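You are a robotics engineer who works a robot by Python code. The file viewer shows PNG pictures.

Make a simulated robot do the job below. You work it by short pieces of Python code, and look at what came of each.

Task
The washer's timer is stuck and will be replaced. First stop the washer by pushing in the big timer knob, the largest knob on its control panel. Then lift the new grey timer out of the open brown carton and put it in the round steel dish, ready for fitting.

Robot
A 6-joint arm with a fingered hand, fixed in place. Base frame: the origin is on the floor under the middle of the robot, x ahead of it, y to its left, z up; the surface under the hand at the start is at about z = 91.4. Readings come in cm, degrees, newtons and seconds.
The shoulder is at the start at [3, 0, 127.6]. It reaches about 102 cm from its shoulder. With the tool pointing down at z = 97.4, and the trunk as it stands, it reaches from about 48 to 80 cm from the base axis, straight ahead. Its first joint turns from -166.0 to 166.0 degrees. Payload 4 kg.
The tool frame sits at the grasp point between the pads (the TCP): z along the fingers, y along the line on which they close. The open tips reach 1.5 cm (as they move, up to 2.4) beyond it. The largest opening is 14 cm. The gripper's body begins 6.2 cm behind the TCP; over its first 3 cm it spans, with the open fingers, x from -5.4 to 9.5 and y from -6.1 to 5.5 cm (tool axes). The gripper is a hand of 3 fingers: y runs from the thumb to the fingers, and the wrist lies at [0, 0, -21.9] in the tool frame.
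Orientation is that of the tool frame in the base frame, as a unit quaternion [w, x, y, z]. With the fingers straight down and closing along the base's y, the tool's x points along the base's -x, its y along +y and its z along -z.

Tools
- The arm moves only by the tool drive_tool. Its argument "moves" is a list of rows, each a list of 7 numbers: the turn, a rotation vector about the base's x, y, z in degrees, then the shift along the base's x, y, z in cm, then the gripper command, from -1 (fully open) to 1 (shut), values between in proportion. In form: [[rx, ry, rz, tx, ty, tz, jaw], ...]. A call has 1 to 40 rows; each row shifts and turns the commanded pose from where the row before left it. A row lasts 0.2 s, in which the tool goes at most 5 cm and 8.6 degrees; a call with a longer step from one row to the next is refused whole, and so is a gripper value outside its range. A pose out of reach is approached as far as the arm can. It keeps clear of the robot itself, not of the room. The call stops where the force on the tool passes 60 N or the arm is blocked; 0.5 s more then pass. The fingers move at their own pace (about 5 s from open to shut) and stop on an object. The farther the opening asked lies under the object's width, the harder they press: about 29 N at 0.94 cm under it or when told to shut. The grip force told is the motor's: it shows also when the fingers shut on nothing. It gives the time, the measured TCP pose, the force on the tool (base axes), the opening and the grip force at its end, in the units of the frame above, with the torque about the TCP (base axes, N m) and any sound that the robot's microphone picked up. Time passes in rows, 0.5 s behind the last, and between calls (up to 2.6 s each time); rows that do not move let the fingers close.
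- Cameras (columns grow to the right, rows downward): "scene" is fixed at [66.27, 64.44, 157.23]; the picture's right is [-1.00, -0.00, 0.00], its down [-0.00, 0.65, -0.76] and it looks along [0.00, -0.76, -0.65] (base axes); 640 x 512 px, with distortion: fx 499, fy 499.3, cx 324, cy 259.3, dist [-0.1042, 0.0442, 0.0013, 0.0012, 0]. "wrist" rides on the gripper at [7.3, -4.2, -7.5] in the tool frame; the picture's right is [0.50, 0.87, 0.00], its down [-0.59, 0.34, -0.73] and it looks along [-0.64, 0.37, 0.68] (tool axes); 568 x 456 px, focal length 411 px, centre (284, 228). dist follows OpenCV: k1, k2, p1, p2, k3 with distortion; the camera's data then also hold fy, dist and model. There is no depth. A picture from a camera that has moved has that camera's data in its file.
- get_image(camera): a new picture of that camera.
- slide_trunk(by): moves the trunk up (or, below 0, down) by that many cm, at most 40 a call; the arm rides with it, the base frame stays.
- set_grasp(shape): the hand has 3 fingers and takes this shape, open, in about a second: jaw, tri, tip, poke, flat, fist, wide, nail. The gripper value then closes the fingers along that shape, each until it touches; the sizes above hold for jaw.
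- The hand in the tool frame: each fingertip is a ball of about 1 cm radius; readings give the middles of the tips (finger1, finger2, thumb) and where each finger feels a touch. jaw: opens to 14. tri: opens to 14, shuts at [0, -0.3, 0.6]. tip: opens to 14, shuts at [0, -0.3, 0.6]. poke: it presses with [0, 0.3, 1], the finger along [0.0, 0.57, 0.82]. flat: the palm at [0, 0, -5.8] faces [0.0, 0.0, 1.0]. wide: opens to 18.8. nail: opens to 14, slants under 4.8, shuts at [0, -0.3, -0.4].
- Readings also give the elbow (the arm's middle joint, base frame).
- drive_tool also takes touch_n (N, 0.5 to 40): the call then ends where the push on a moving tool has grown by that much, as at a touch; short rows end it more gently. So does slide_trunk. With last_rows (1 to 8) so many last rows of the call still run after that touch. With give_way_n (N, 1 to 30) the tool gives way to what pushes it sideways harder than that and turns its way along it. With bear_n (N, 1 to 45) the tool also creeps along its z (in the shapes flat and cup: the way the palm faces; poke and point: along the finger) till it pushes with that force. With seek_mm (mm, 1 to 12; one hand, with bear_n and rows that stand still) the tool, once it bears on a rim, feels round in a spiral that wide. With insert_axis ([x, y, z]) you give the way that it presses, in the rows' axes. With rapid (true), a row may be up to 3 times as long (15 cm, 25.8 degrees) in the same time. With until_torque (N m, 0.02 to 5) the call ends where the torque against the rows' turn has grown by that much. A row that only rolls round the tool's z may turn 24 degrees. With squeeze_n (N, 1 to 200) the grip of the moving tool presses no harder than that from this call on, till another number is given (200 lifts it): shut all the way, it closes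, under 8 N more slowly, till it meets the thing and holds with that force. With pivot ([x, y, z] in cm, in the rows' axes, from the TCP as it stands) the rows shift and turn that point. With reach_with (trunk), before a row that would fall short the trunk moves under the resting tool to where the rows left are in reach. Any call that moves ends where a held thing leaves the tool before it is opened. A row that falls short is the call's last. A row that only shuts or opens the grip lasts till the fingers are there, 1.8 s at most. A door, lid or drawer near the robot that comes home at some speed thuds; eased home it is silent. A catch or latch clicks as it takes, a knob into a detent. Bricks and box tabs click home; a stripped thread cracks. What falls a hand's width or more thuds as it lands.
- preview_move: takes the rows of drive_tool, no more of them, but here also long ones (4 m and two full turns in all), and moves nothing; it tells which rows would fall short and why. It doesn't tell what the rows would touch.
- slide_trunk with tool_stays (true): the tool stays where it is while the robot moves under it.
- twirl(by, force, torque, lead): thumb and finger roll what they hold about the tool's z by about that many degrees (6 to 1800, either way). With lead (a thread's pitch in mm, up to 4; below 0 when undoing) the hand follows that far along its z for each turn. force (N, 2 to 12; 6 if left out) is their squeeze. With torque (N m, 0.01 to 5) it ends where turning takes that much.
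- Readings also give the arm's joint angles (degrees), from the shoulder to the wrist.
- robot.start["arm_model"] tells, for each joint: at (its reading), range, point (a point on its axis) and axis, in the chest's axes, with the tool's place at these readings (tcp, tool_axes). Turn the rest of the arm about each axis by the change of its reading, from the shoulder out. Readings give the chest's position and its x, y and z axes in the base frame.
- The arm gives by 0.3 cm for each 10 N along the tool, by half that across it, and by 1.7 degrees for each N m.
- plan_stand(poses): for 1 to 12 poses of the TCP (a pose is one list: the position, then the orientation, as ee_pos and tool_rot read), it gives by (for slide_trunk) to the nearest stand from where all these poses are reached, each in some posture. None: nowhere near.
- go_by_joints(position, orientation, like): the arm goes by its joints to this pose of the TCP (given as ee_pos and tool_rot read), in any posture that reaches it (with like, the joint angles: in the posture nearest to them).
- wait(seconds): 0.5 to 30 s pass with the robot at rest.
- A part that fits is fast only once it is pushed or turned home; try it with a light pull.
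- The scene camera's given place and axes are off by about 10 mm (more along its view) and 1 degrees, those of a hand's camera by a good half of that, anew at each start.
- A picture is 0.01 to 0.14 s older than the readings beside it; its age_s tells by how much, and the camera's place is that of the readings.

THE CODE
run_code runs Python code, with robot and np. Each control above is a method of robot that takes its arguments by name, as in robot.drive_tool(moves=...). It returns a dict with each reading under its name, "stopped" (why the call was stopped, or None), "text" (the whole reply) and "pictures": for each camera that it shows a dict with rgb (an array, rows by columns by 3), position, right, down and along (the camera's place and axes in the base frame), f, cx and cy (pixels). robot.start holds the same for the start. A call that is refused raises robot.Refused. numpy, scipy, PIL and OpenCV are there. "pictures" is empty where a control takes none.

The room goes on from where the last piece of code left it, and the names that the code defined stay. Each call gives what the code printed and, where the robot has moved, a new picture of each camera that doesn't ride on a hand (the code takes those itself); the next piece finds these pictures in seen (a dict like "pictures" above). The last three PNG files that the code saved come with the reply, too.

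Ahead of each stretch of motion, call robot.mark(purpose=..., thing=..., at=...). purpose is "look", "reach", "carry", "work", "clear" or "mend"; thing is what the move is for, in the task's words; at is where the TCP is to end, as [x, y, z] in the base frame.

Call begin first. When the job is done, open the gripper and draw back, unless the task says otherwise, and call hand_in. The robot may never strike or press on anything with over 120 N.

Request:
begin()

```text
The code runs in /workdir/runs/start0.
t: 0.0
ee_pos: [47.31, 11.55, 117.34]
tool_rot: [0.0, 0.001, 1.0, 0.001]
force: [-0.8, 0.3, 0.2]
torque: [0.01, 0.03, -0.01]
gripper_width: 13.99
gripper_force: 0.1
shape: jaw
fingertips: [[7.05, 4.04, 0.61], [-7.02, 3.98, 0.58], [-0.01, -7.97, 0.62]]
joint angles: [-14.7, 18.0, 0.0, 133.1, 0.0, 90.0, -75.2]
elbow: [13.8, 2.78, 162.23]
trunk travel left (down, up): [-27.5, 31.5]
chest position: [-0.05, 0.16, 127.46]
chest axes: [[1.0, 0.0002, -0.0002], [-0.0002, 1.0, -0.0001], [0.0002, 0.0001, 1.0]]
at 0 s; pictures: scene
```

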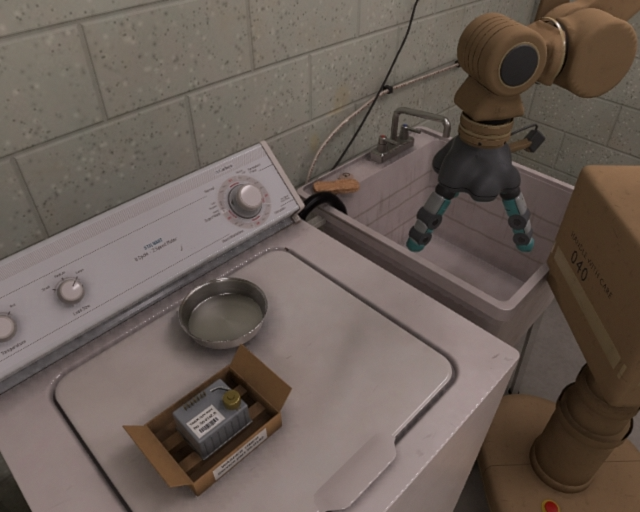

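```python
from PIL import Image
import cv2
print({k:v for k,v in robot.start.items() if k not in('pictures','text')})
s=robot.get_image(camera='scene'); w=robot.get_image(camera='wrist')
S=s['pictures']['scene']; W=w['pictures']['wrist']
for P in (S,W): print({k:v for k,v in P.items() if k!='rgb'})
print(w['text'])
Image.fromarray(S['rgb']).resize((1600,1280),Image.LANCZOS).save('s.png')
Image.fromarray(W['rgb']).resize((1136,912),Image.LANCZOS).save('w.png')
```

```text
{'stopped': None, 't': 0.0, 'ee_pos': [47.31, 11.55, 117.34], 'tool_rot': [0.0, 0.001, 1.0, 0.001], 'force': [-0.8, 0.3, 0.2], 'torque': [0.01, 0.03, -0.01], 'gripper_width': 13.99, 'gripper_force': 0.1, 'shape': 'jaw', 'fingertips': [[7.05, 4.04, 0.61], [-7.02, 3.98, 0.58], [-0.01, -7.97, 0.62]], 'joint angles': [-14.7, 18.0, 0.0, 133.1, 0.0, 90.0, -75.2], 'elbow': [13.8, 2.78, 162.23], 'trunk travel left (down, up)': [-27.5, 31.5], 'chest position': [-0.05, 0.16, 127.46], 'chest axes': [[1.0, 0.0002, -0.0002], [-0.0002, 1.0, -0.0001], [0.0002, 0.0001, 1.0]], 'arm_model': {'at': [-14.68, 17.95, 0.0, 133.13, -0.01, 89.99, -75.24], 'range': [[-164.0, 164.0], [-52.0, 84.0], [0.0, 0.0], [28.0, 167.0], [-164.0, 164.0], [-115.0, 115.0], [-172.0, 172.0]], 'point': [[2.98, -0.01, -16.54], [2.98, -0.01, 0.03], [6.23, 0.84, 10.41], [13.82, 2.83, 34.66], [37.55, 9.04, 11.69], [47.22, 11.58, 11.69], [47.22, 11.58, 5.19]], 'axis': [[0.0002, 0.0001, -1.0], [0.0, 0.0, 0.0], [0.0, 0.0, 0.0], [0.0, 0.0, 0.0], [0.9674, 0.2534, 0.0002], [-0.2534, 0.9674, -0.0001], [0.0004, 0.0, -1.0]], 'slides': [False, False, False, False, False, False, False], 'tcp': [47.23, 11.58, -10.21], 'tool_axes': [[-1.0, 0.0014, -0.0004], [0.0015, 1.0, 0.0], [0.0004, 0.0, -1.0]]}}
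{'position': array([ 66.27,  64.44, 157.23]), 'right': array([-1.    , -0.0014,  0.    ]), 'down': array([-0.0009,  0.6504, -0.7596]), 'along': array([ 0.001 , -0.7596, -0.6504]), 'f': 499.0, 'cx': 324.0, 'cy': 259.3, 'fy': 499.3, 'dist': array([-0.1042,  0.0442,  0.0013,  0.0012,  0.    ]), 'model': 'radial', 'age_s': 0.031}
{'position': array([ 39.91,   7.3 , 124.91]), 'right': array([-4.989e-01,  8.667e-01,  2.000e-04]), 'down': array([0.5892, 0.339 , 0.7334]), 'along': array([ 0.6356,  0.3661, -0.6798]), 'f': 411.4, 'cx': 284.0, 'cy': 228.0, 'age_s': 0.041}
taken
at 3 s; pictures: s.png, w.png
```

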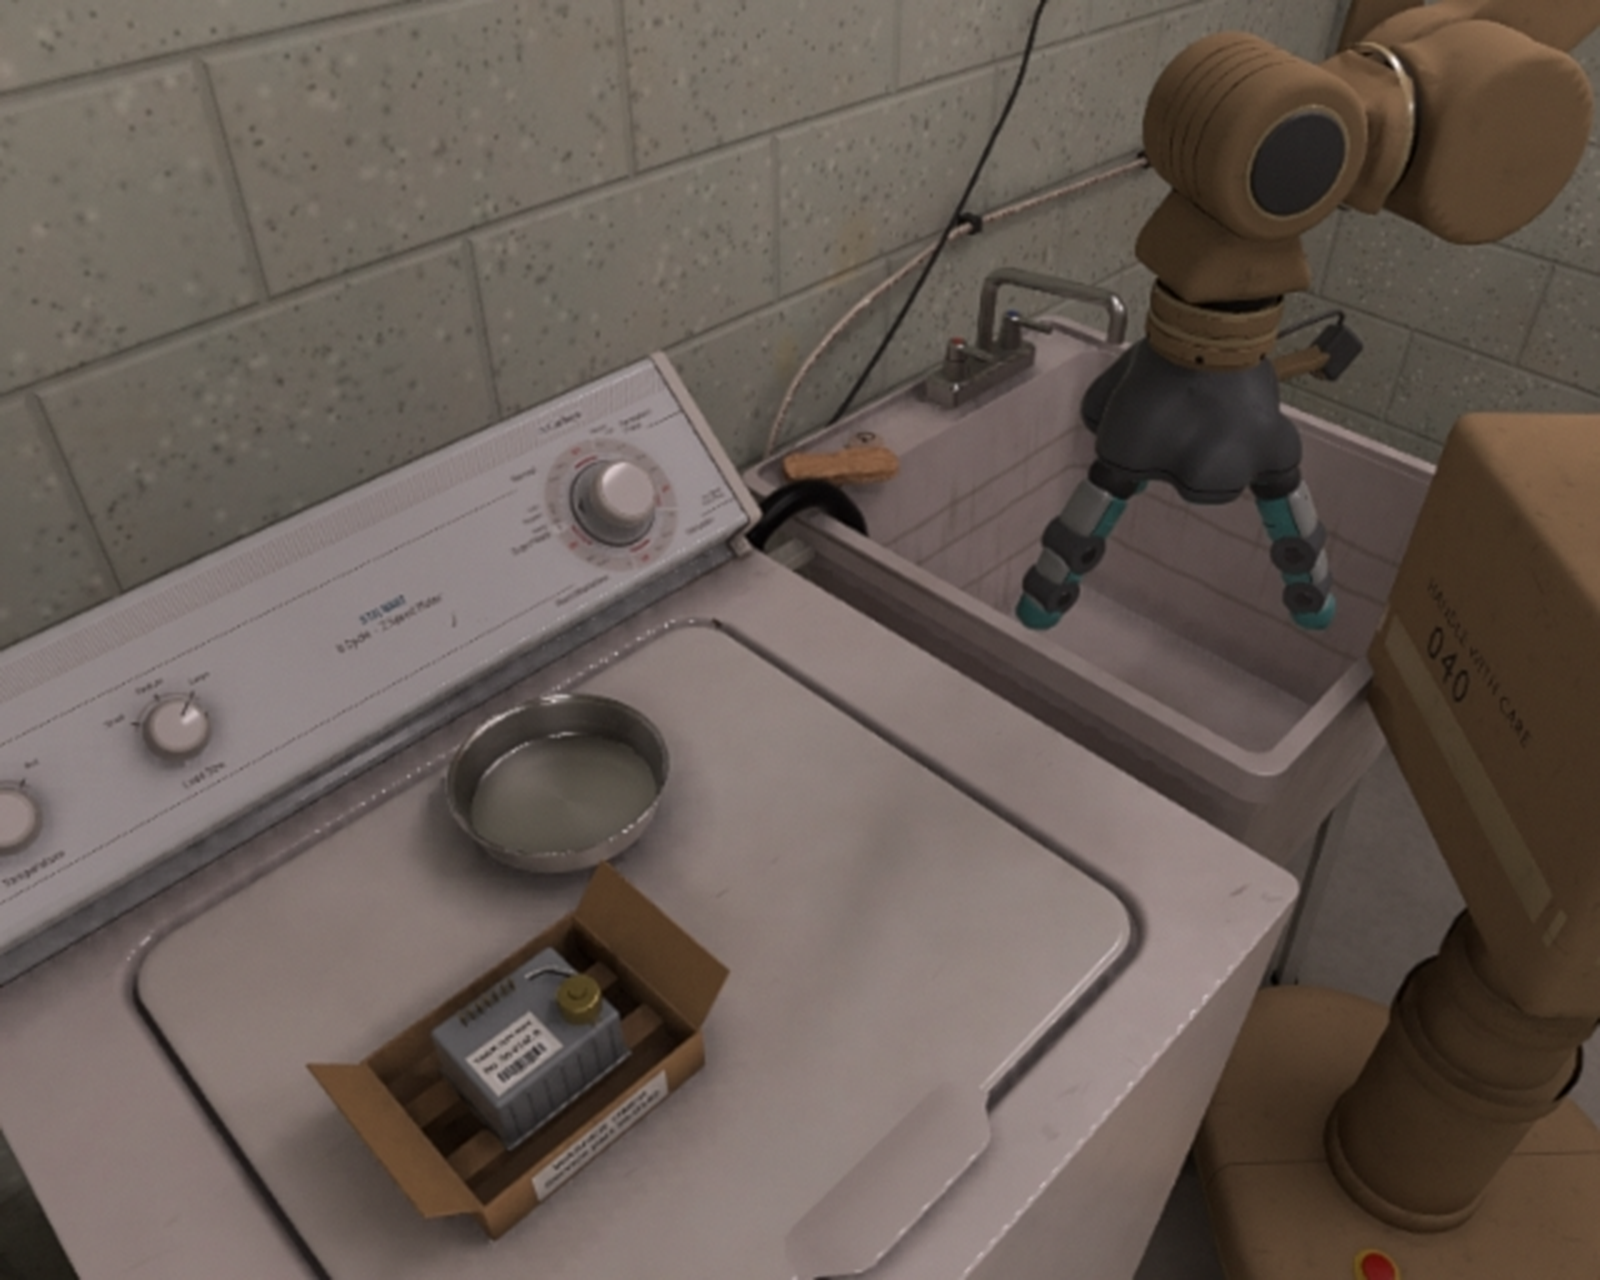

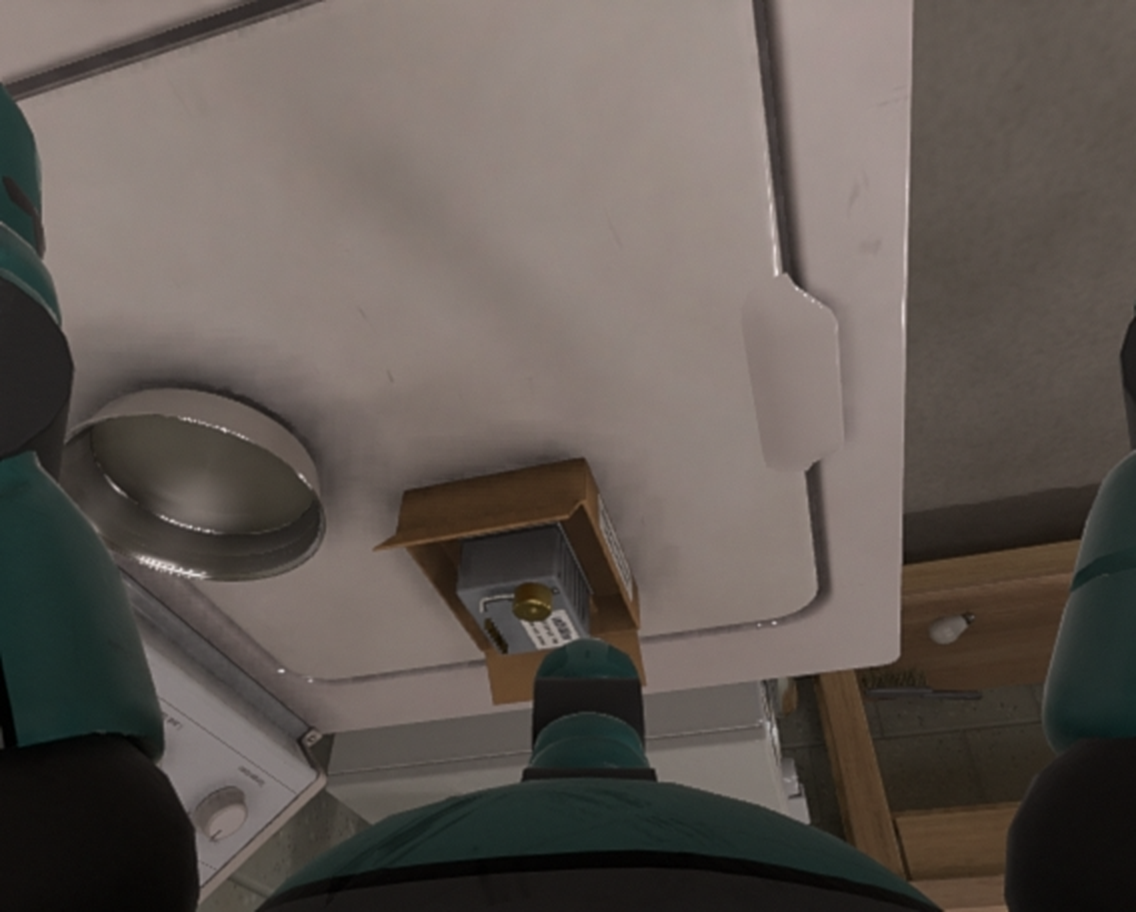

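```python
from PIL import ImageDraw
def avg(cam,n=6):
    ps=[robot.get_image(camera=cam)['pictures'][cam] for _ in range(n)]
    P=dict(ps[-1]); P['rgb']=np.mean([p['rgb'].astype(float) for p in ps],0).round().astype(np.uint8); return P
def crop(P,x0,y0,x1,y1,k,name,gain=1.0,pts=None,grid=10):
    a=np.clip(P['rgb'].astype(float)*gain,0,255).astype(np.uint8)
    im=Image.fromarray(a[y0:y1,x0:x1]).resize(((x1-x0)*k,(y1-y0)*k),Image.BICUBIC)
    d=ImageDraw.Draw(im)
    for x in range((x0//grid+1)*grid,x1,grid):
        X=(x-x0+.5)*k; d.line([X,0,X,8],fill='yellow'); d.text((X-8,10),str(x),fill='yellow')
        for y in range((y0//grid+1)*grid,y1,grid):
            Y=(y-y0+.5)*k; d.ellipse([X-1,Y-1,X+1,Y+1],fill='cyan')
    for y in range((y0//grid+1)*grid,y1,grid):
        Y=(y-y0+.5)*k; d.line([0,Y,8,Y],fill='yellow'); d.text((10,Y-5),str(y),fill='yellow')
    if pts is not None:
        for p in pts:
            X=(p[0]-x0+.5)*k;Y=(p[1]-y0+.5)*k; d.ellipse([X-2,Y-2,X+2,Y+2],fill='red')
    im.save(name)
def ray(P,u,v):
    if 'dist' in P:
        K=np.array([[P['f'],0,P['cx']],[0,P['fy'],P['cy']],[0,0,1]])
        x,y=cv2.undistortPoints(np.array([[[u,v]]],float),K,P['dist'])[0,0]
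    else: x,y=(u-P['cx'])/P['f'],(v-P['cy'])/P['f']
    d=P['along']+x*P['right']+y*P['down']; return d/np.linalg.norm(d)
def proj(P,X):
    X=np.atleast_2d(np.array(X,float))-P['position']
    c=np.stack([X@P['right'],X@P['down'],X@P['along']],1)
    K=np.array([[P['f'],0,P['cx']],[0,P.get('fy',P['f']),P['cy']],[0,0,1]])
    return cv2.projectPoints(c,np.zeros(3),np.zeros(3),K,P.get('dist',np.zeros(5)))[0][:,0]
def onz(P,u,v,z):
    d=ray(P,u,v); return P['position']+d*(z-P['position'][2])/d[2]
def tri(obs):
    A=np.zeros((3,3));b=np.zeros(3)
    for P,u,v in obs:
        d=ray(P,u,v);M=np.eye(3)-np.outer(d,d);A+=M;b+=M@P['position']
    X=np.linalg.solve(A,b)
    return X,[np.round(proj(P,X)[0]-[u,v],1) for P,u,v in obs]
S0=avg('scene');W0=avg('wrist')
crop(S0,190,130,330,270,8,'a.png',1.3)
crop(S0,110,335,305,505,6,'b.png',1.5)
crop(W0,175,215,335,365,7,'c.png',1.8)
```

```text
at 8 s; pictures: a.png, b.png, c.png
```

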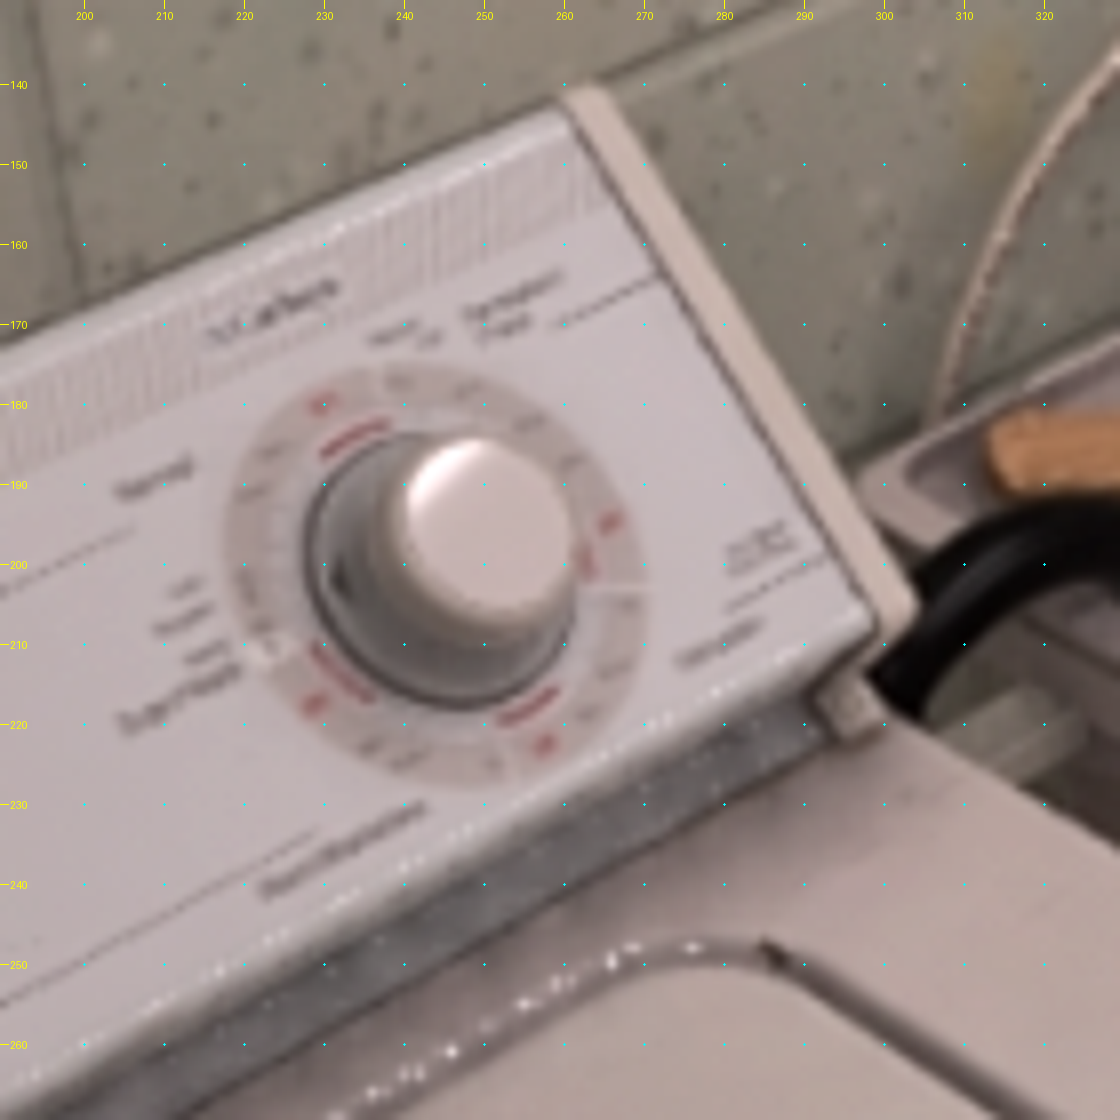

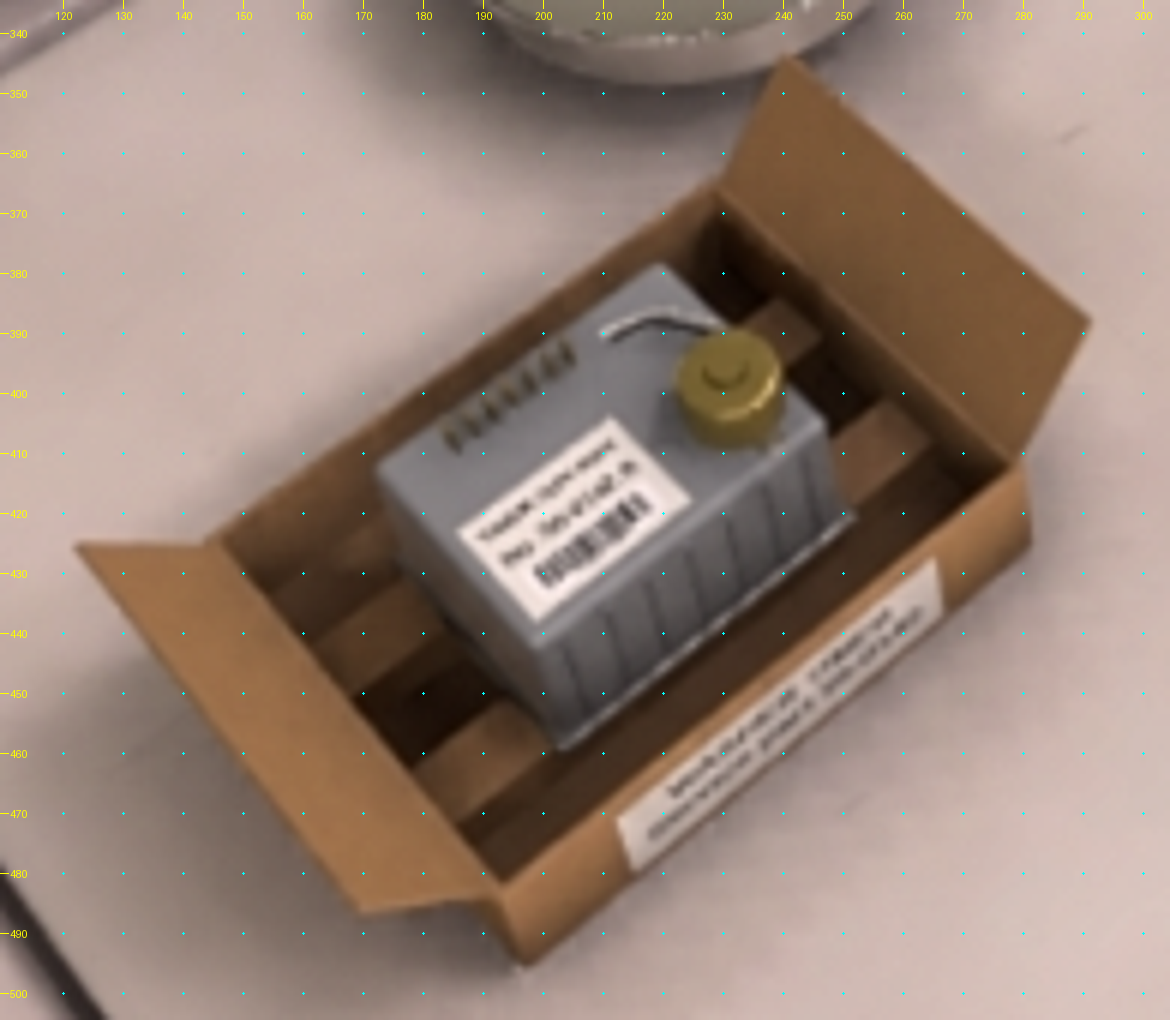

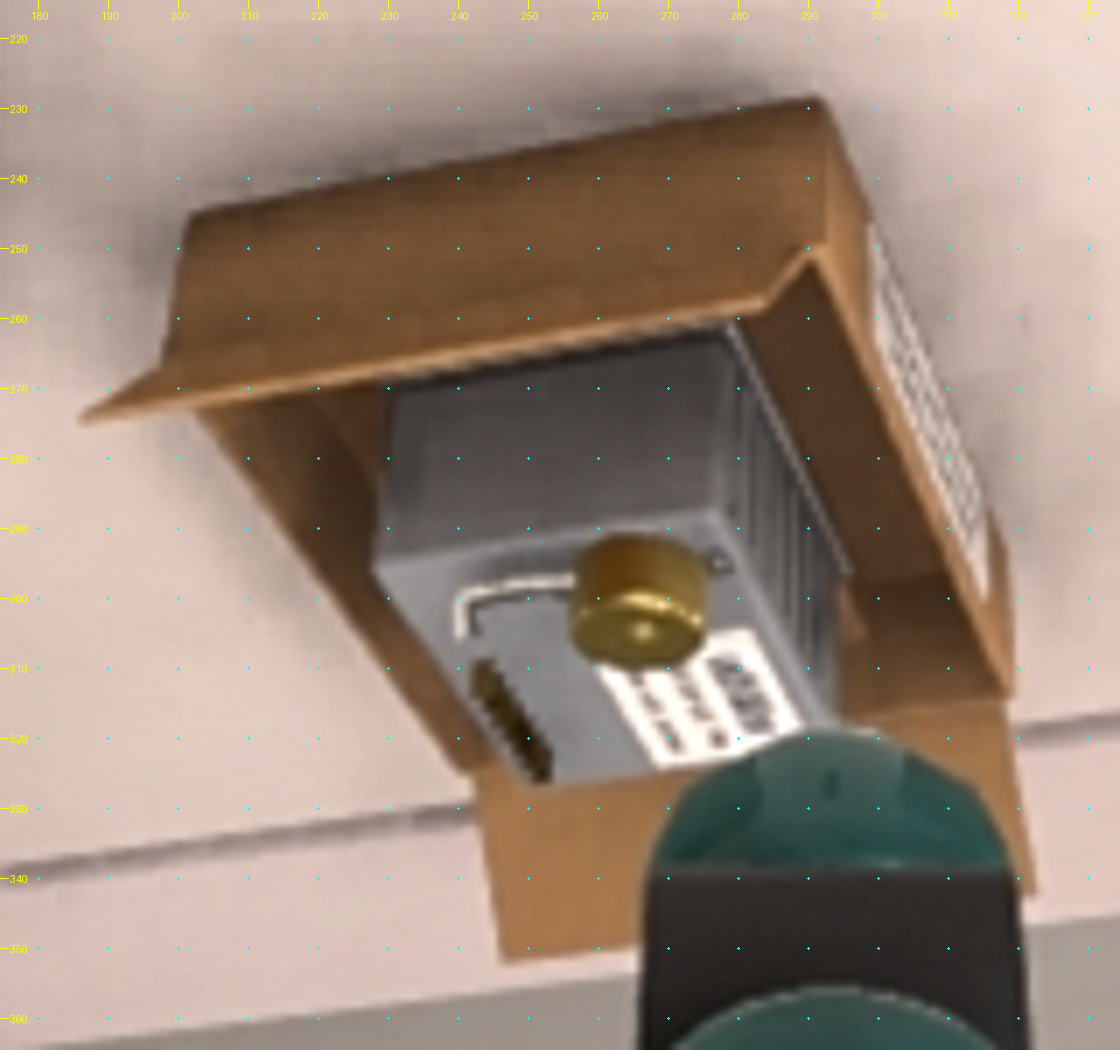

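```python
np.set_printoptions(precision=2,suppress=True)
C={'flapN_back':((240.7,343.3),(186,274.5)),
'flapN_front':((291.5,388),(283.5,257.5)),
'rimN_front':((279.5,411),(291.5,250)),
'botN_front':((281.5,425),(292,228.3)),
'flapF_back':((122,425.3),(246.3,352.3)),
'flapF_front':((169.5,486.5),(322.8,342.5)),
'rimF_front':((192.5,484),(319,314)),
'rimF_back':((144,424.5),(241.5,325)),
'tN_back':((219.5,378),(227.7,295.5)),
'tN_front':((247,404.5),(277,288)),
'tF_back':((172,412),(250,327)),
'brass':((230.3,395.8),(266.3,305)),
'lab_Nfront':((224.5,417.7),(281.7,304.5)),
'lab_Fback':((185.3,423),(268,324.2)),
'tbaseF_front':((203,459.5),(296,296.5)),
}
for k,(a,b) in C.items():
    print(k,*tri([(S0,*a),(W0,*b)]))
crop(S0,165,265,285,365,9,'a.png',1.3)
crop(W0,20,180,180,456,4,'b.png',1.6)
crop(S0,0,240,130,420,6,'c.png',1.4)
```

```text
flapN_back [78.48 15.93 97.83] [array([3.6, 5.2]), array([-7.1,  5.2])]
flapN_front [70.24 23.83 97.87] [array([4.6, 4.6]), array([-7.1,  4.8])]
rimN_front [71.9  25.75 94.92] [array([5.2, 5. ]), array([-7.3,  4.9])]
botN_front [71.82 25.86 91.47] [array([4.9, 4.6]), array([-6.7,  4.4])]
flapF_back [92.63 30.29 97.76] [array([4.5, 6.7]), array([-5.8,  4.8])]
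flapF_front [84.35 38.28 97.72] [array([5.4, 6.2]), array([-5.7,  4.1])]
rimF_front [82.38 36.51 94.68] [array([5.5, 5.9]), array([-5.9,  4.1])]
rimF_back [90.83 28.35 94.73] [array([4.7, 6.7]), array([-6.2,  4.9])]
tN_back [80.81 22.   97.3 ] [array([4.1, 5.6]), array([-6.7,  5. ])]
tN_front [76.26 26.35 97.38] [array([4.8, 5.4]), array([-6.7,  4.8])]
tF_back [86.45 27.79 97.29] [array([4.6, 6.3]), array([-6.3,  4.9])]
brass [78.41 26.02 98.75] [array([5.1, 6.2]), array([-7.3,  5.5])]
lab_Nfront [79.04 28.55 97.47] [array([5. , 5.7]), array([-6.6,  4.8])]
lab_Fback [84.26 29.44 97.41] [array([4.6, 5.9]), array([-6. ,  4.6])]
tbaseF_front [81.96 32.47 93.34] [array([5.2, 5.7]), array([-6. ,  4.2])]
at 8 s; pictures: a.png, b.png, c.png
```

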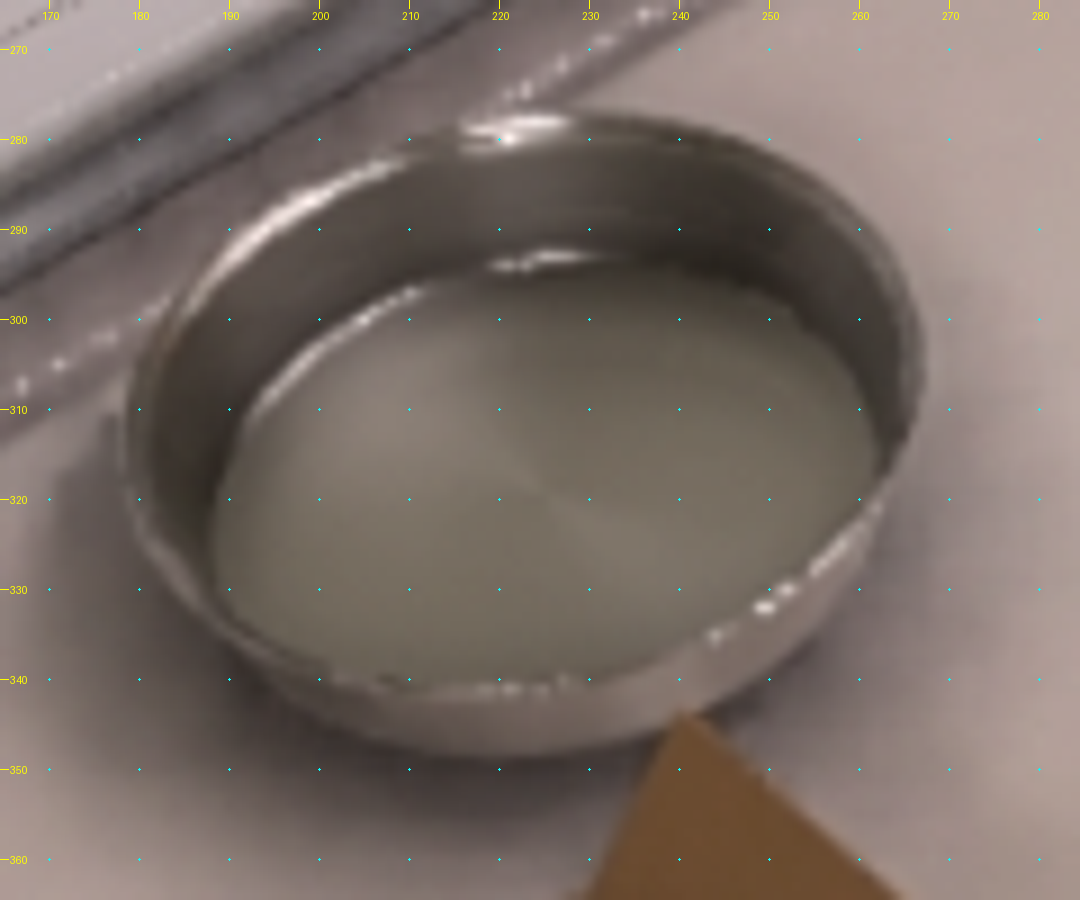

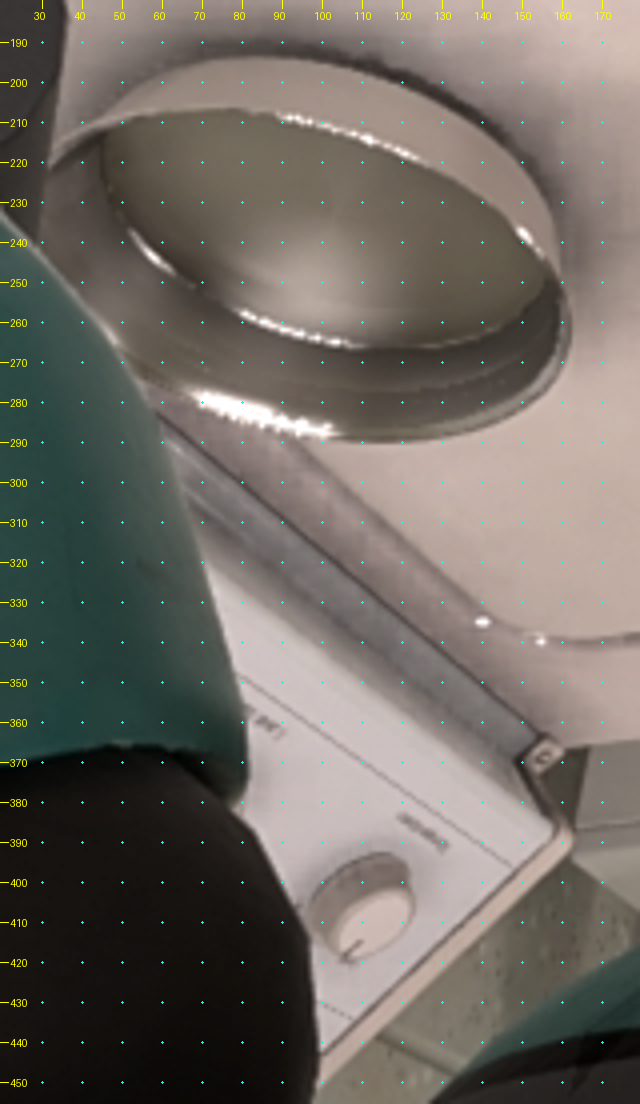

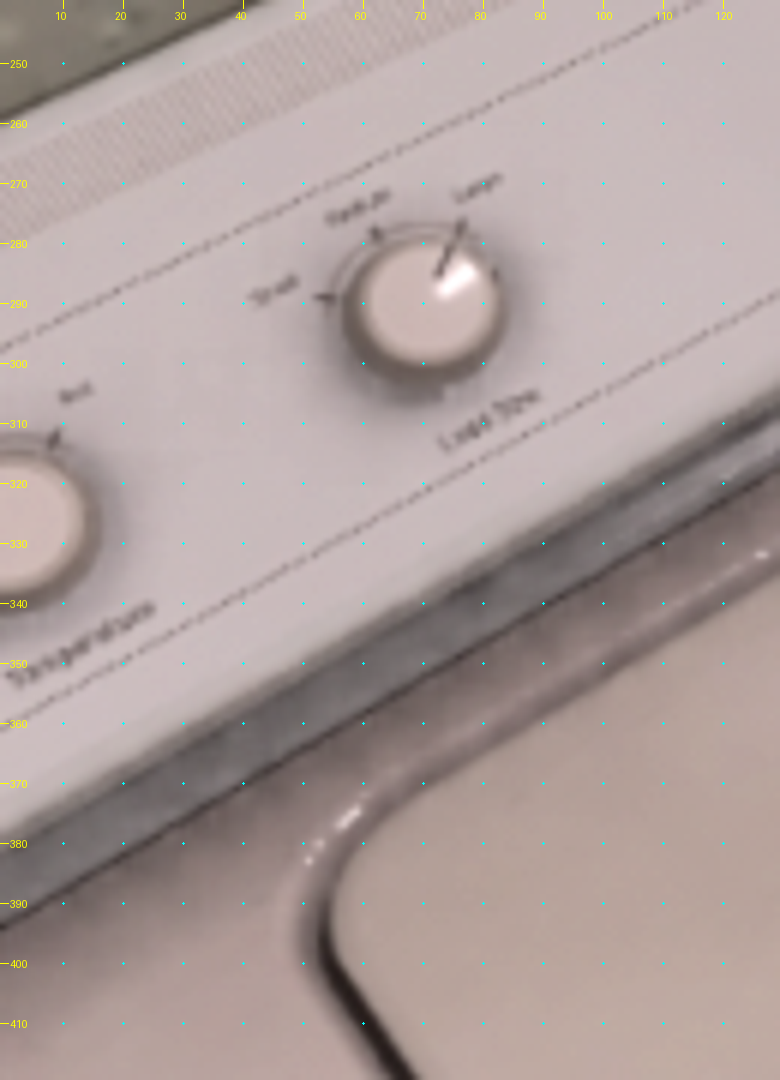

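```python
from scipy.spatial.transform import Rotation as Rot
def Rq(q): return Rot.from_quat([q[1],q[2],q[3],q[0]]).as_matrix()
def qR(R):
    q=Rot.from_matrix(R).as_quat(); return [q[3],q[0],q[1],q[2]]
st=robot.start
R0=Rq(st['tool_rot']);p0=np.array(st['ee_pos'])
tips=np.array(st['fingertips'])@R0.T+p0
print(tips,proj(S0,tips),proj(W0,tips))
crop(S0,395,120,555,265,7,'a.png',1.8,pts=proj(S0,tips))
crop(W0,0,0,568,456,2,'b.png',1.5,pts=proj(W0,tips),grid=40)
crop(S0,290,320,530,512,5,'c.png',1.3)
```

```text
[[ 40.27  15.61 116.74]
 [ 54.34  15.52 116.77]
 [ 47.3    3.58 116.7 ]] [[526.11 251.8 ]
 [418.06 250.9 ]
 [453.99 199.42]] [[611.22  89.67]
 [282.19 351.44]
 [-34.98  93.17]]
at 8 s; pictures: a.png, b.png, c.png
```

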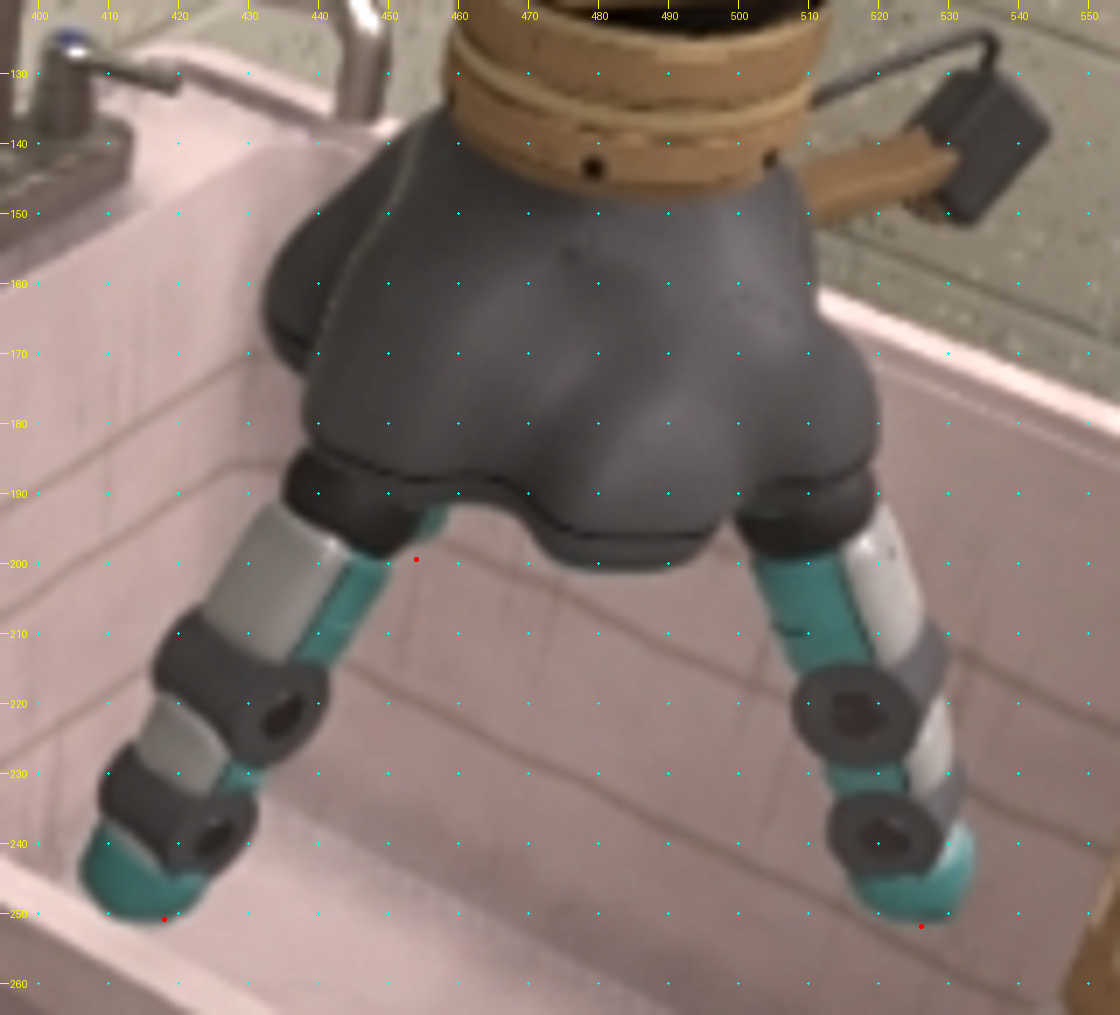

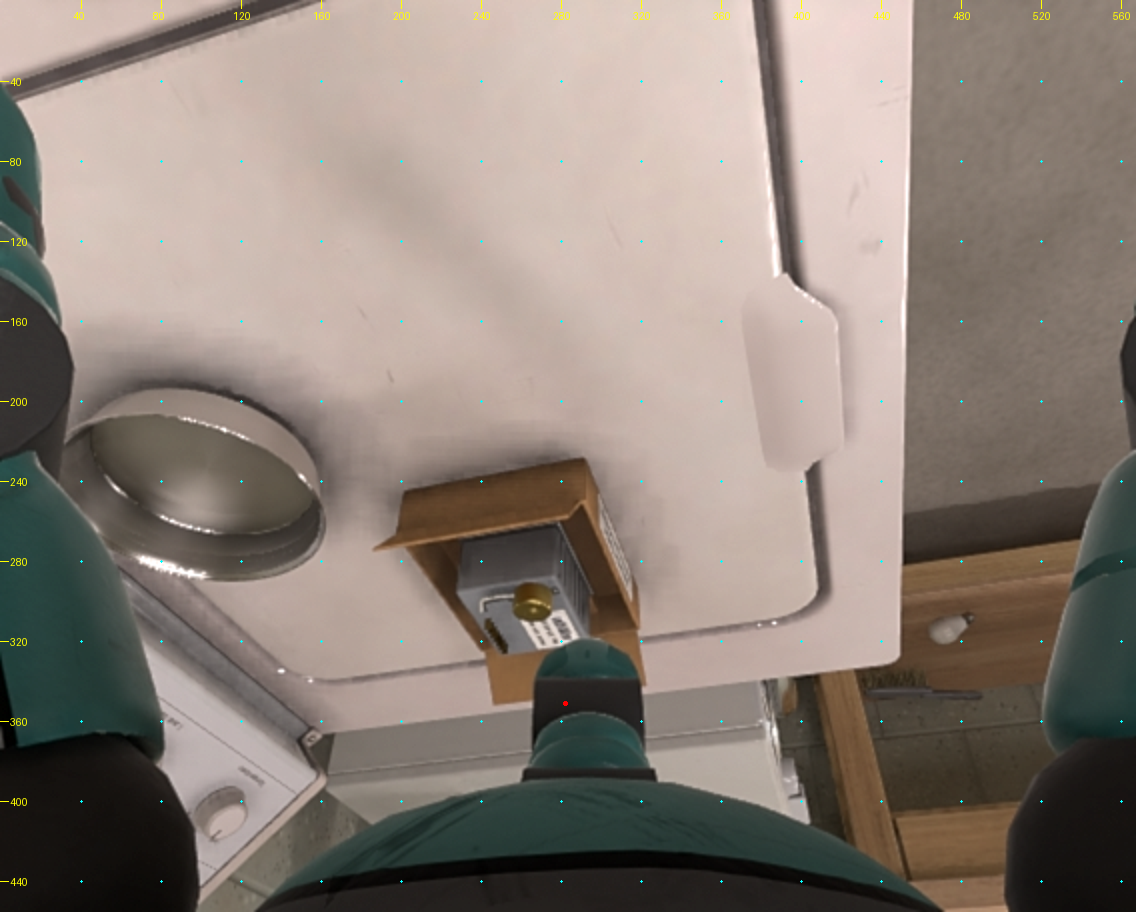

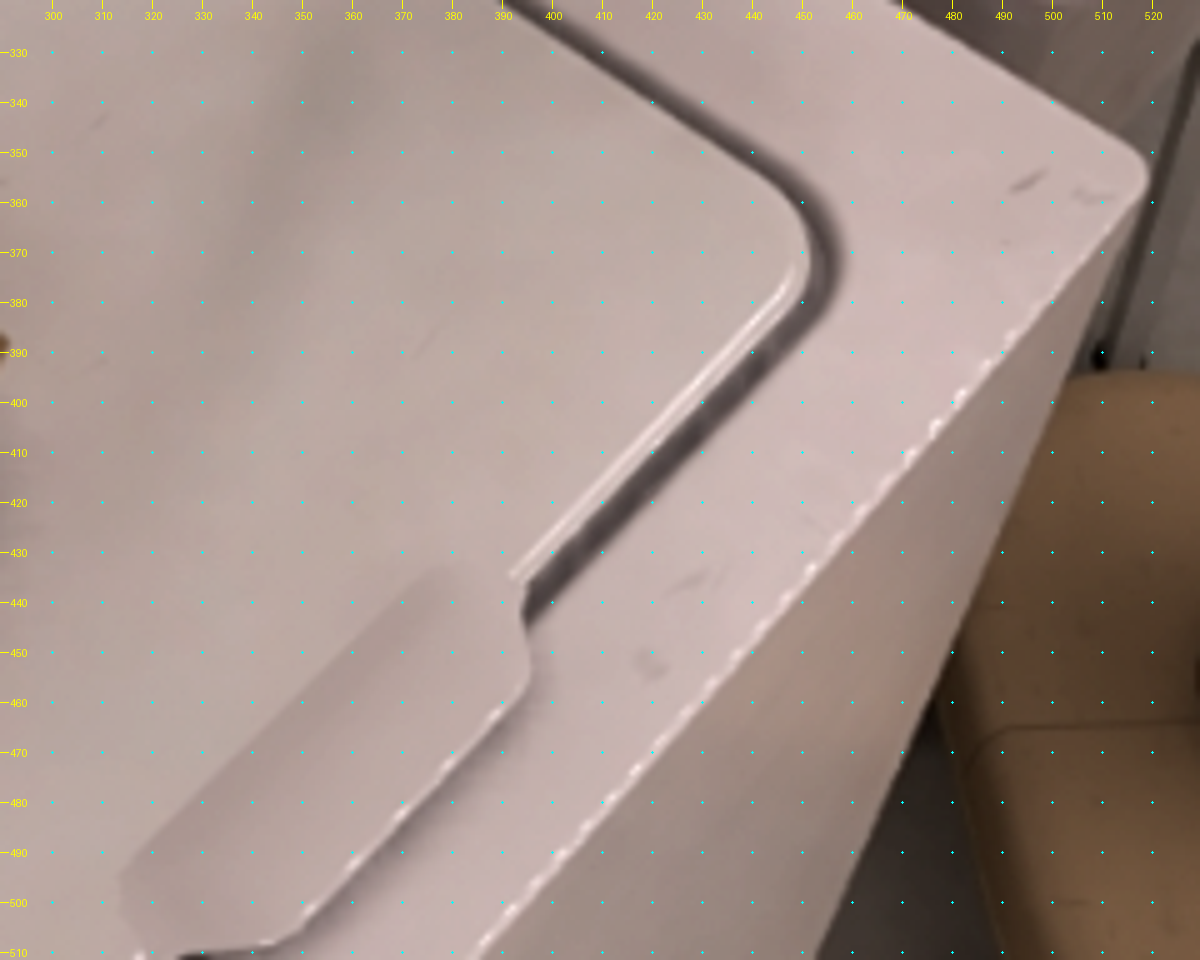

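```python
from scipy.optimize import least_squares
def adj(P,d):
    # d: rot(deg) & shift (cm) in camera axes
    M=np.stack([P['right'],P['down'],P['along']],1)
    U,_,Vt=np.linalg.svd(M);M=U@Vt
    Q=dict(P);Q['position']=P['position']+M@d[3:6]
    M2=M@Rot.from_rotvec(np.radians(d[:3])).as_matrix()
    Q['right'],Q['down'],Q['along']=M2.T
    return Q
C.update({'sm1':((419.5,452.5),(435,122.5)),'sc1':((288.3,356.7),(194.7,187.7)),'sc2':((309.5,344),(181.3,156.3)),'sc3':((375,387),(307.3,116.3)),
 'temp':((1.5,326),(113,410.5))})
views={'S':S0,'W0':W0}
OBS={k:{'S':a,'W0':b} for k,(a,b) in C.items()}
known=[('S',tips[0],(524.5,242.5),0.7),('S',tips[1],(415,242.6),0.7),('S',tips[2],(451,190.3),1.5),('W0',tips[1],(293.3,345.8),2.5)]
flat=['sm1','sc1','sc2','sc3','botN_front']
same=[['flapN_back','flapN_front'],['flapF_back','flapF_front'],['rimN_front','rimF_front','rimF_back'],['tN_back','tN_front','tF_back']]
def BA():
    keys=list(OBS)
    X0=[tri([(views[v],*uv) for v,uv in OBS[k].items()])[0] for k in keys]
    def un(x):
        V={n:adj(P,x[:6] if n[0]=='S' else x[6:12]) for n,P in views.items()}
        return V,dict(zip(keys,x[12:].reshape(-1,3)))
    def f(x):
        V,X=un(x)
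        r=list(x[:12]/np.array([.7,.7,.7,.6,.6,1,.45,.45,.45,.35,.35,.5]))
        for k in keys:
            for v,uv in OBS[k].items(): r+=list((proj(V[v],X[k])[0]-uv)/0.7)
        for v,Xk,uv,s in known: r+=list((proj(V[v],Xk)[0]-uv)/s)
        z=np.array([X[k][2] for k in flat]); r+=list((z-z.mean())/0.1)+[(z.mean()-91.4)/0.2]
        for g in same:
            z=np.array([X[k][2] for k in g]); r+=list((z-z.mean())/0.1)
        return np.array(r)
    o=least_squares(f,np.r_[np.zeros(12),np.ravel(X0)],loss='soft_l1')
    V,X=un(o.x); print('cost',o.cost,o.x[:6],o.x[6:12])
    for k in keys: print(k,X[k],[np.round(proj(V[v],X[k])[0]-uv,1) for v,uv in OBS[k].items()])
    for v,Xk,uv,s in known: print(proj(V[v],Xk)[0]-uv)
    return V,X,o.x[:6],o.x[6:12]
V,X,dS,dW=BA()
Sc=V['S']
for p in [(0,394),(130,317),(213,269),(290,222.5),(519,360),(385,510),(470,320),(300,219)]: print(p,onz(Sc,*p,91.4))
```

```text
cost 6.3801238821993005 [-0.33  0.25  0.09  0.25  0.71  0.82] [-0.59 -0.46  0.23 -0.29  0.14  0.31]
flapN_back [78.35 16.06 97.79] [array([-0.3, -0.4]), array([ 0.3, -0.2])]
flapN_front [70.34 24.02 97.78] [array([-0.2, -0.2]), array([ 0.2, -0.1])]
rimN_front [71.99 25.93 94.85] [array([0.3, 0.4]), array([-0.3,  0.2])]
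botN_front [71.96 26.06 91.4 ] [array([-0.1,  0.2]), array([-0.1, -0.2])]
flapF_back [92.4  30.2  97.87] [array([-0.1, -0.1]), array([ 0.1, -0.1])]
flapF_front [84.3  38.23 97.86] [array([-0.1, -0.2]), array([ 0.2, -0.1])]
rimF_front [82.38 36.51 94.83] [array([ 0., -0.]), array([0. , 0.1])]
rimF_back [90.64 28.3  94.85] [array([0.2, 0.3]), array([-0.3,  0.2])]
tN_back [80.7  22.08 97.32] [array([-0.1, -0.2]), array([0.2, 0. ])]
tN_front [76.28 26.46 97.35] [array([-0.,  0.]), array([ 0. , -0.1])]
tF_back [86.31 27.78 97.35] [array([0.1, 0.1]), array([-0.1,  0. ])]
brass [78.37 26.1  98.72] [array([0.4, 0.6]), array([-0.5,  0.3])]
lab_Nfront [79.02 28.62 97.5 ] [array([0.1, 0.1]), array([-0.1,  0.1])]
lab_Fback [84.16 29.45 97.48] [array([-0.1, -0.2]), array([ 0.2, -0.1])]
tbaseF_front [81.94 32.51 93.45] [array([0., 0.]), array([-0.,  0.])]
sm1 [52.56 30.36 91.34] [array([ 0. , -0.1]), array([0. , 0.1])]
sc1 [71.57 13.55 91.35] [array([-0. , -0.2]), array([0.1, 0. ])]
sc2 [68.18 10.86 91.34] [array([-0.1, -0.3]), array([0.1, 0. ])]
sc3 [57.91 19.51 91.37] [array([0.1, 0.2]), array([-0.1,  0. ])]
temp [113.63  16.95 102.16] [array([0. , 0.1]), array([-0.1,  0.1])]
[-0.18  0.53]
[ 0.05 -0.42]
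[0.4  0.54]
[-0.45  0.02]
(0, 394) [116.48  21.52  91.4 ]
(130, 317) [100.18   5.08  91.4 ]
(213, 269) [87.33 -7.63 91.4 ]
(290, 222.5) [ 73.03 -22.68  91.4 ]
(519, 360) [33.94 14.62 91.4 ]
(385, 510) [58.08 38.27 91.4 ]
(470, 320) [40.14  5.77 91.4 ]
(300, 219) [ 70.9  -23.95  91.4 ]
at 8 s; pictures: none, as the robot has not moved
```

```python
Wc=V['W0']
def onpl(P,u,v,p,n):
    d=ray(P,u,v); return P['position']+d*((p-P['position'])@n)/(d@n)
low=[(Sc,0,360.5),(Sc,130,288),(Sc,190,254.7),(Sc,228,233.7),(Sc,280,205.5),(Sc,292,199.7),(Wc,80,348.5),(Wc,148,396.5)]
up=[(Sc,0,297),(Sc,116,240),(Sc,190,203.5),(Sc,271,163.5),(Wc,100,429.5),(Wc,108,434.5)]
eR=[(Sc,298.3,207),(Sc,260,143),(Sc,272,163.5)]
eL=[(Wc,158.5,386.5),(Wc,100,442.5),(Wc,148,396.5)]
ring=[(217.3,197),(221,185),(230,177),(240,174.5),(252,177),(262,185),(268.5,195),(270.5,206),(268,217),(260,225.5),(248,228.3),(235,224.5),(225,216),(219.5,207)]
def fr(a,t):
    a,t=np.radians([a,t]);u=np.array([np.cos(a),np.sin(a),0]);h=np.array([-np.sin(a),np.cos(a),0])
    n=h*np.cos(t)+np.array([0,0,np.sin(t)]);v=-h*np.sin(t)+np.array([0,0,np.cos(t)]);return u,v,n
def f(x):
    u,v,n=fr(x[0],x[1]);p=np.array([95,-3,100.])+n*x[2];r=[]
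    for g,ax in((low,v),(up,v),(eR,u),(eL,u)):
        s=np.array([onpl(*o,p,n)@ax for o in g]);r+=list(s-s.mean())
    Q=np.array([onpl(Sc,*o,p,n)-p for o in ring]);r+=list(np.hypot(Q@u-x[3],Q@v-x[4])-x[5])
    return r
o=least_squares(f,[45,35,0,-22,0,5]);print(o.x,np.round(o.fun,2))
pu,pv,pn=fr(*o.x[:2]);pp=np.array([95,-3,100.])+pn*o.x[2];kc=pp+pu*o.x[3]+pv*o.x[4]
print(pu,pv,pn,kc,'temp knob height',(X['temp']-pp)@pn)
for h in (0,1,2,3,3.5,4,4.5,5): print(h,proj(Sc,kc+pn*h),kc+pn*h)
# dish
rimS=[(178.5,312),(182,299),(191,289),(205,281.5),(225,277),(245,279.5),(260,288),(267.3,303),(263,320),(250,333),(222,342),(200,340),(185,330)]
rimW=[(33,220),(50,210),(75,206.5),(100,210),(125,219),(150,237),(162,260),(155,279),(135,288),(115,290),(80,284),(50,268)]
def g(x):
    return [np.hypot(*(onz(P,*p,x[2])[:2]-x[:2]))-x[3] for P,L in((Sc,rimS),(Wc,rimW)) for p in L]
o2=least_squares(g,[84,2,94,8]);print(o2.x,np.round(o2.fun,2), onz(Sc,225.3,319.5,91.6))
for p in [(188,324),(205,300),(226,293),(250,298),(262,315)]: print(np.hypot(*(onz(Sc,*p,91.7)[:2]-o2.x[:2])))
```

```text
[ 45.09  46.46   0.23 -19.81   0.76   5.55] [ 0.02 -0.01  0.01  0.04  0.02 -0.11  0.01  0.02  0.05 -0.09 -0.06  0.13
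 -0.08  0.05 -0.01 -0.03  0.04  0.01  0.   -0.01  0.08  0.03  0.01  0.04
  0.05 -0.11 -0.06 -0.04  0.06  0.11  0.05 -0.07 -0.12 -0.03]
[0.71 0.71 0.  ] [ 0.51 -0.51  0.69] [-0.49  0.49  0.72] [ 81.3  -17.3  100.69] temp knob height 1.9474838296912556
0 [[244.84 201.06]] [ 81.3  -17.3  100.69]
1 [[246.66 199.38]] [ 80.81 -16.82 101.42]
2 [[248.51 197.67]] [ 80.32 -16.33 102.14]
3 [[250.4  195.92]] [ 79.83 -15.85 102.87]
3.5 [[251.35 195.04]] [ 79.59 -15.6  103.23]
4 [[252.32 194.15]] [ 79.34 -15.36 103.59]
4.5 [[253.29 193.25]] [ 79.1  -15.12 103.96]
5 [[254.27 192.35]] [ 78.86 -14.87 104.32]
[82.73  6.55 95.48  7.46] [-0.06  0.17  0.23  0.11  0.09  0.01  0.03  0.03  0.1   0.15  0.05  0.07
 -0.08 -0.18 -0.09  0.03  0.03  0.   -0.13 -0.18 -0.01 -0.01  0.03 -0.03
 -0.36] [82.94  5.73 91.6 ]
6.550826300562467
7.123504339199219
7.331998114095515
6.971776007113241
6.397121966009801
at 8 s; pictures: none, as the robot has not moved
```

```python
def unit(v): v=np.array(v,float);return v/np.linalg.norm(v)
def ang(A,B): return np.degrees(Rot.from_matrix(A@B.T).magnitude())
def Rtool(yaw,tilt):
    h=np.array([np.cos(np.radians(yaw)),np.sin(np.radians(yaw)),0]);t=np.radians(tilt)
    z=h*np.sin(t)+np.array([0,0,-np.cos(t)]);y=h*np.cos(t)+np.array([0,0,np.sin(t)]);return np.stack([np.cross(y,z),y,z],1)
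kf=kc+pn*3.1
Rg=Rtool(45.3,16)
Rp0=Rtool(-44.9,43.5-34.8)
sh=np.array([2.93,0.15,127.5])
for ph in range(0,100,10):
    R=Rot.from_rotvec(pn*np.radians(ph)).as_matrix()@Rp0
    p=kf-pn*1.2-R@[0,.3,1];wr=p-21.9*R[:,2]
    print(ph,round(ang(R,R0)),round(ang(R,Rg)),R[:,2],wr,round(np.linalg.norm(wr-sh),1),'cam',p+R@[7.3,-4.2,-7.5])
def prev(p,R,pf=p0,Rf=R0):
    rv=np.degrees(Rot.from_matrix(R@Rf.T).as_rotvec())
    return robot.preview_move(moves=[[*map(float,rv),*map(float,p-pf),-1]])['text']
for t in (12,14,15,16,18):
    R=Rtool(45.3,t);p=np.array([81.15,26.95,95.75])-R[:,2]*1.4
    print(t,np.linalg.norm(p-21.9*R[:,2]-sh),prev(p,R), robot.plan_stand(poses=[[*map(float,p),*map(float,qR(R))]])['text'])
```

```text
0 135 90 [ 0.11 -0.11 -0.99] [ 77.71 -13.73 124.66] 76.1 cam [ 81.46  -7.16 109.79]
10 127 84 [ 0.04 -0.18 -0.98] [ 79.18 -12.05 124.53] 77.3 cam [ 80.86  -6.44 108.91]
20 120 78 [-0.01 -0.26 -0.96] [ 80.41 -10.22 124.13] 78.2 cam [ 80.11  -5.88 108.02]
30 113 73 [-0.06 -0.35 -0.94] [ 81.35  -8.3  123.48] 79.0 cam [ 79.23  -5.5  107.17]
40 106 68 [-0.08 -0.44 -0.9 ] [ 81.99  -6.35 122.59] 79.5 cam [ 78.23  -5.3  106.37]
50 99 65 [-0.1  -0.52 -0.85] [ 82.29  -4.42 121.5 ] 79.7 cam [ 77.16  -5.3  105.66]
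60 93 63 [-0.1  -0.6  -0.79] [ 82.26  -2.57 120.24] 79.7 cam [ 76.05  -5.5  105.04]
70 87 63 [-0.08 -0.68 -0.73] [ 81.89  -0.86 118.84] 79.4 cam [ 74.93  -5.89 104.54]
80 82 64 [-0.05 -0.75 -0.66] [ 81.19   0.66 117.36] 78.9 cam [ 73.83  -6.45 104.18]
90 78 66 [-0.   -0.8  -0.59] [ 80.18   1.93 115.82] 78.1 cam [ 72.78  -7.18 103.96]
12 78.88416707641511 would fall short: row 1 (row 1: joint 2 at its end (1 is at the shoulder); short by 1.1 cm and 1.0 degrees; the last pose is in reach with the trunk moved by -5.0 cm; with reach_with the robot looks for a place from which the rows are in reach)
fingertips at the last pose, as now bent (base frame): [[78.8, 34.6, 97.4], [88.7, 24.7, 97.4], [75.5, 21.3, 94.9]] by: None
14 78.21086224888391 would fall short: row 1 (row 1: joint 2 at its end (1 is at the shoulder); short by 0.5 cm and 0.0 degrees; the last pose is in reach with the trunk moved by -5.0 cm; with reach_with the robot looks for a place from which the rows are in reach)
fingertips at the last pose, as now bent (base frame): [[78.7, 34.5, 97.5], [88.7, 24.7, 97.5], [75.5, 21.3, 94.6]] by: None
15 77.87863654203996 every row is in reach
fingertips at the last pose, as now bent (base frame): [[78.7, 34.5, 97.6], [88.6, 24.7, 97.6], [75.5, 21.3, 94.5]] by: None
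16 77.54954890354101 every row is in reach
fingertips at the last pose, as now bent (base frame): [[78.7, 34.5, 97.6], [88.6, 24.7, 97.6], [75.5, 21.4, 94.3]] by: None
18 76.90135237500482 every row is in reach
fingertips at the last pose, as now bent (base frame): [[78.6, 34.4, 97.7], [88.6, 24.6, 97.8], [75.6, 21.4, 94.1]] by: None
at 12 s; pictures: scene
```

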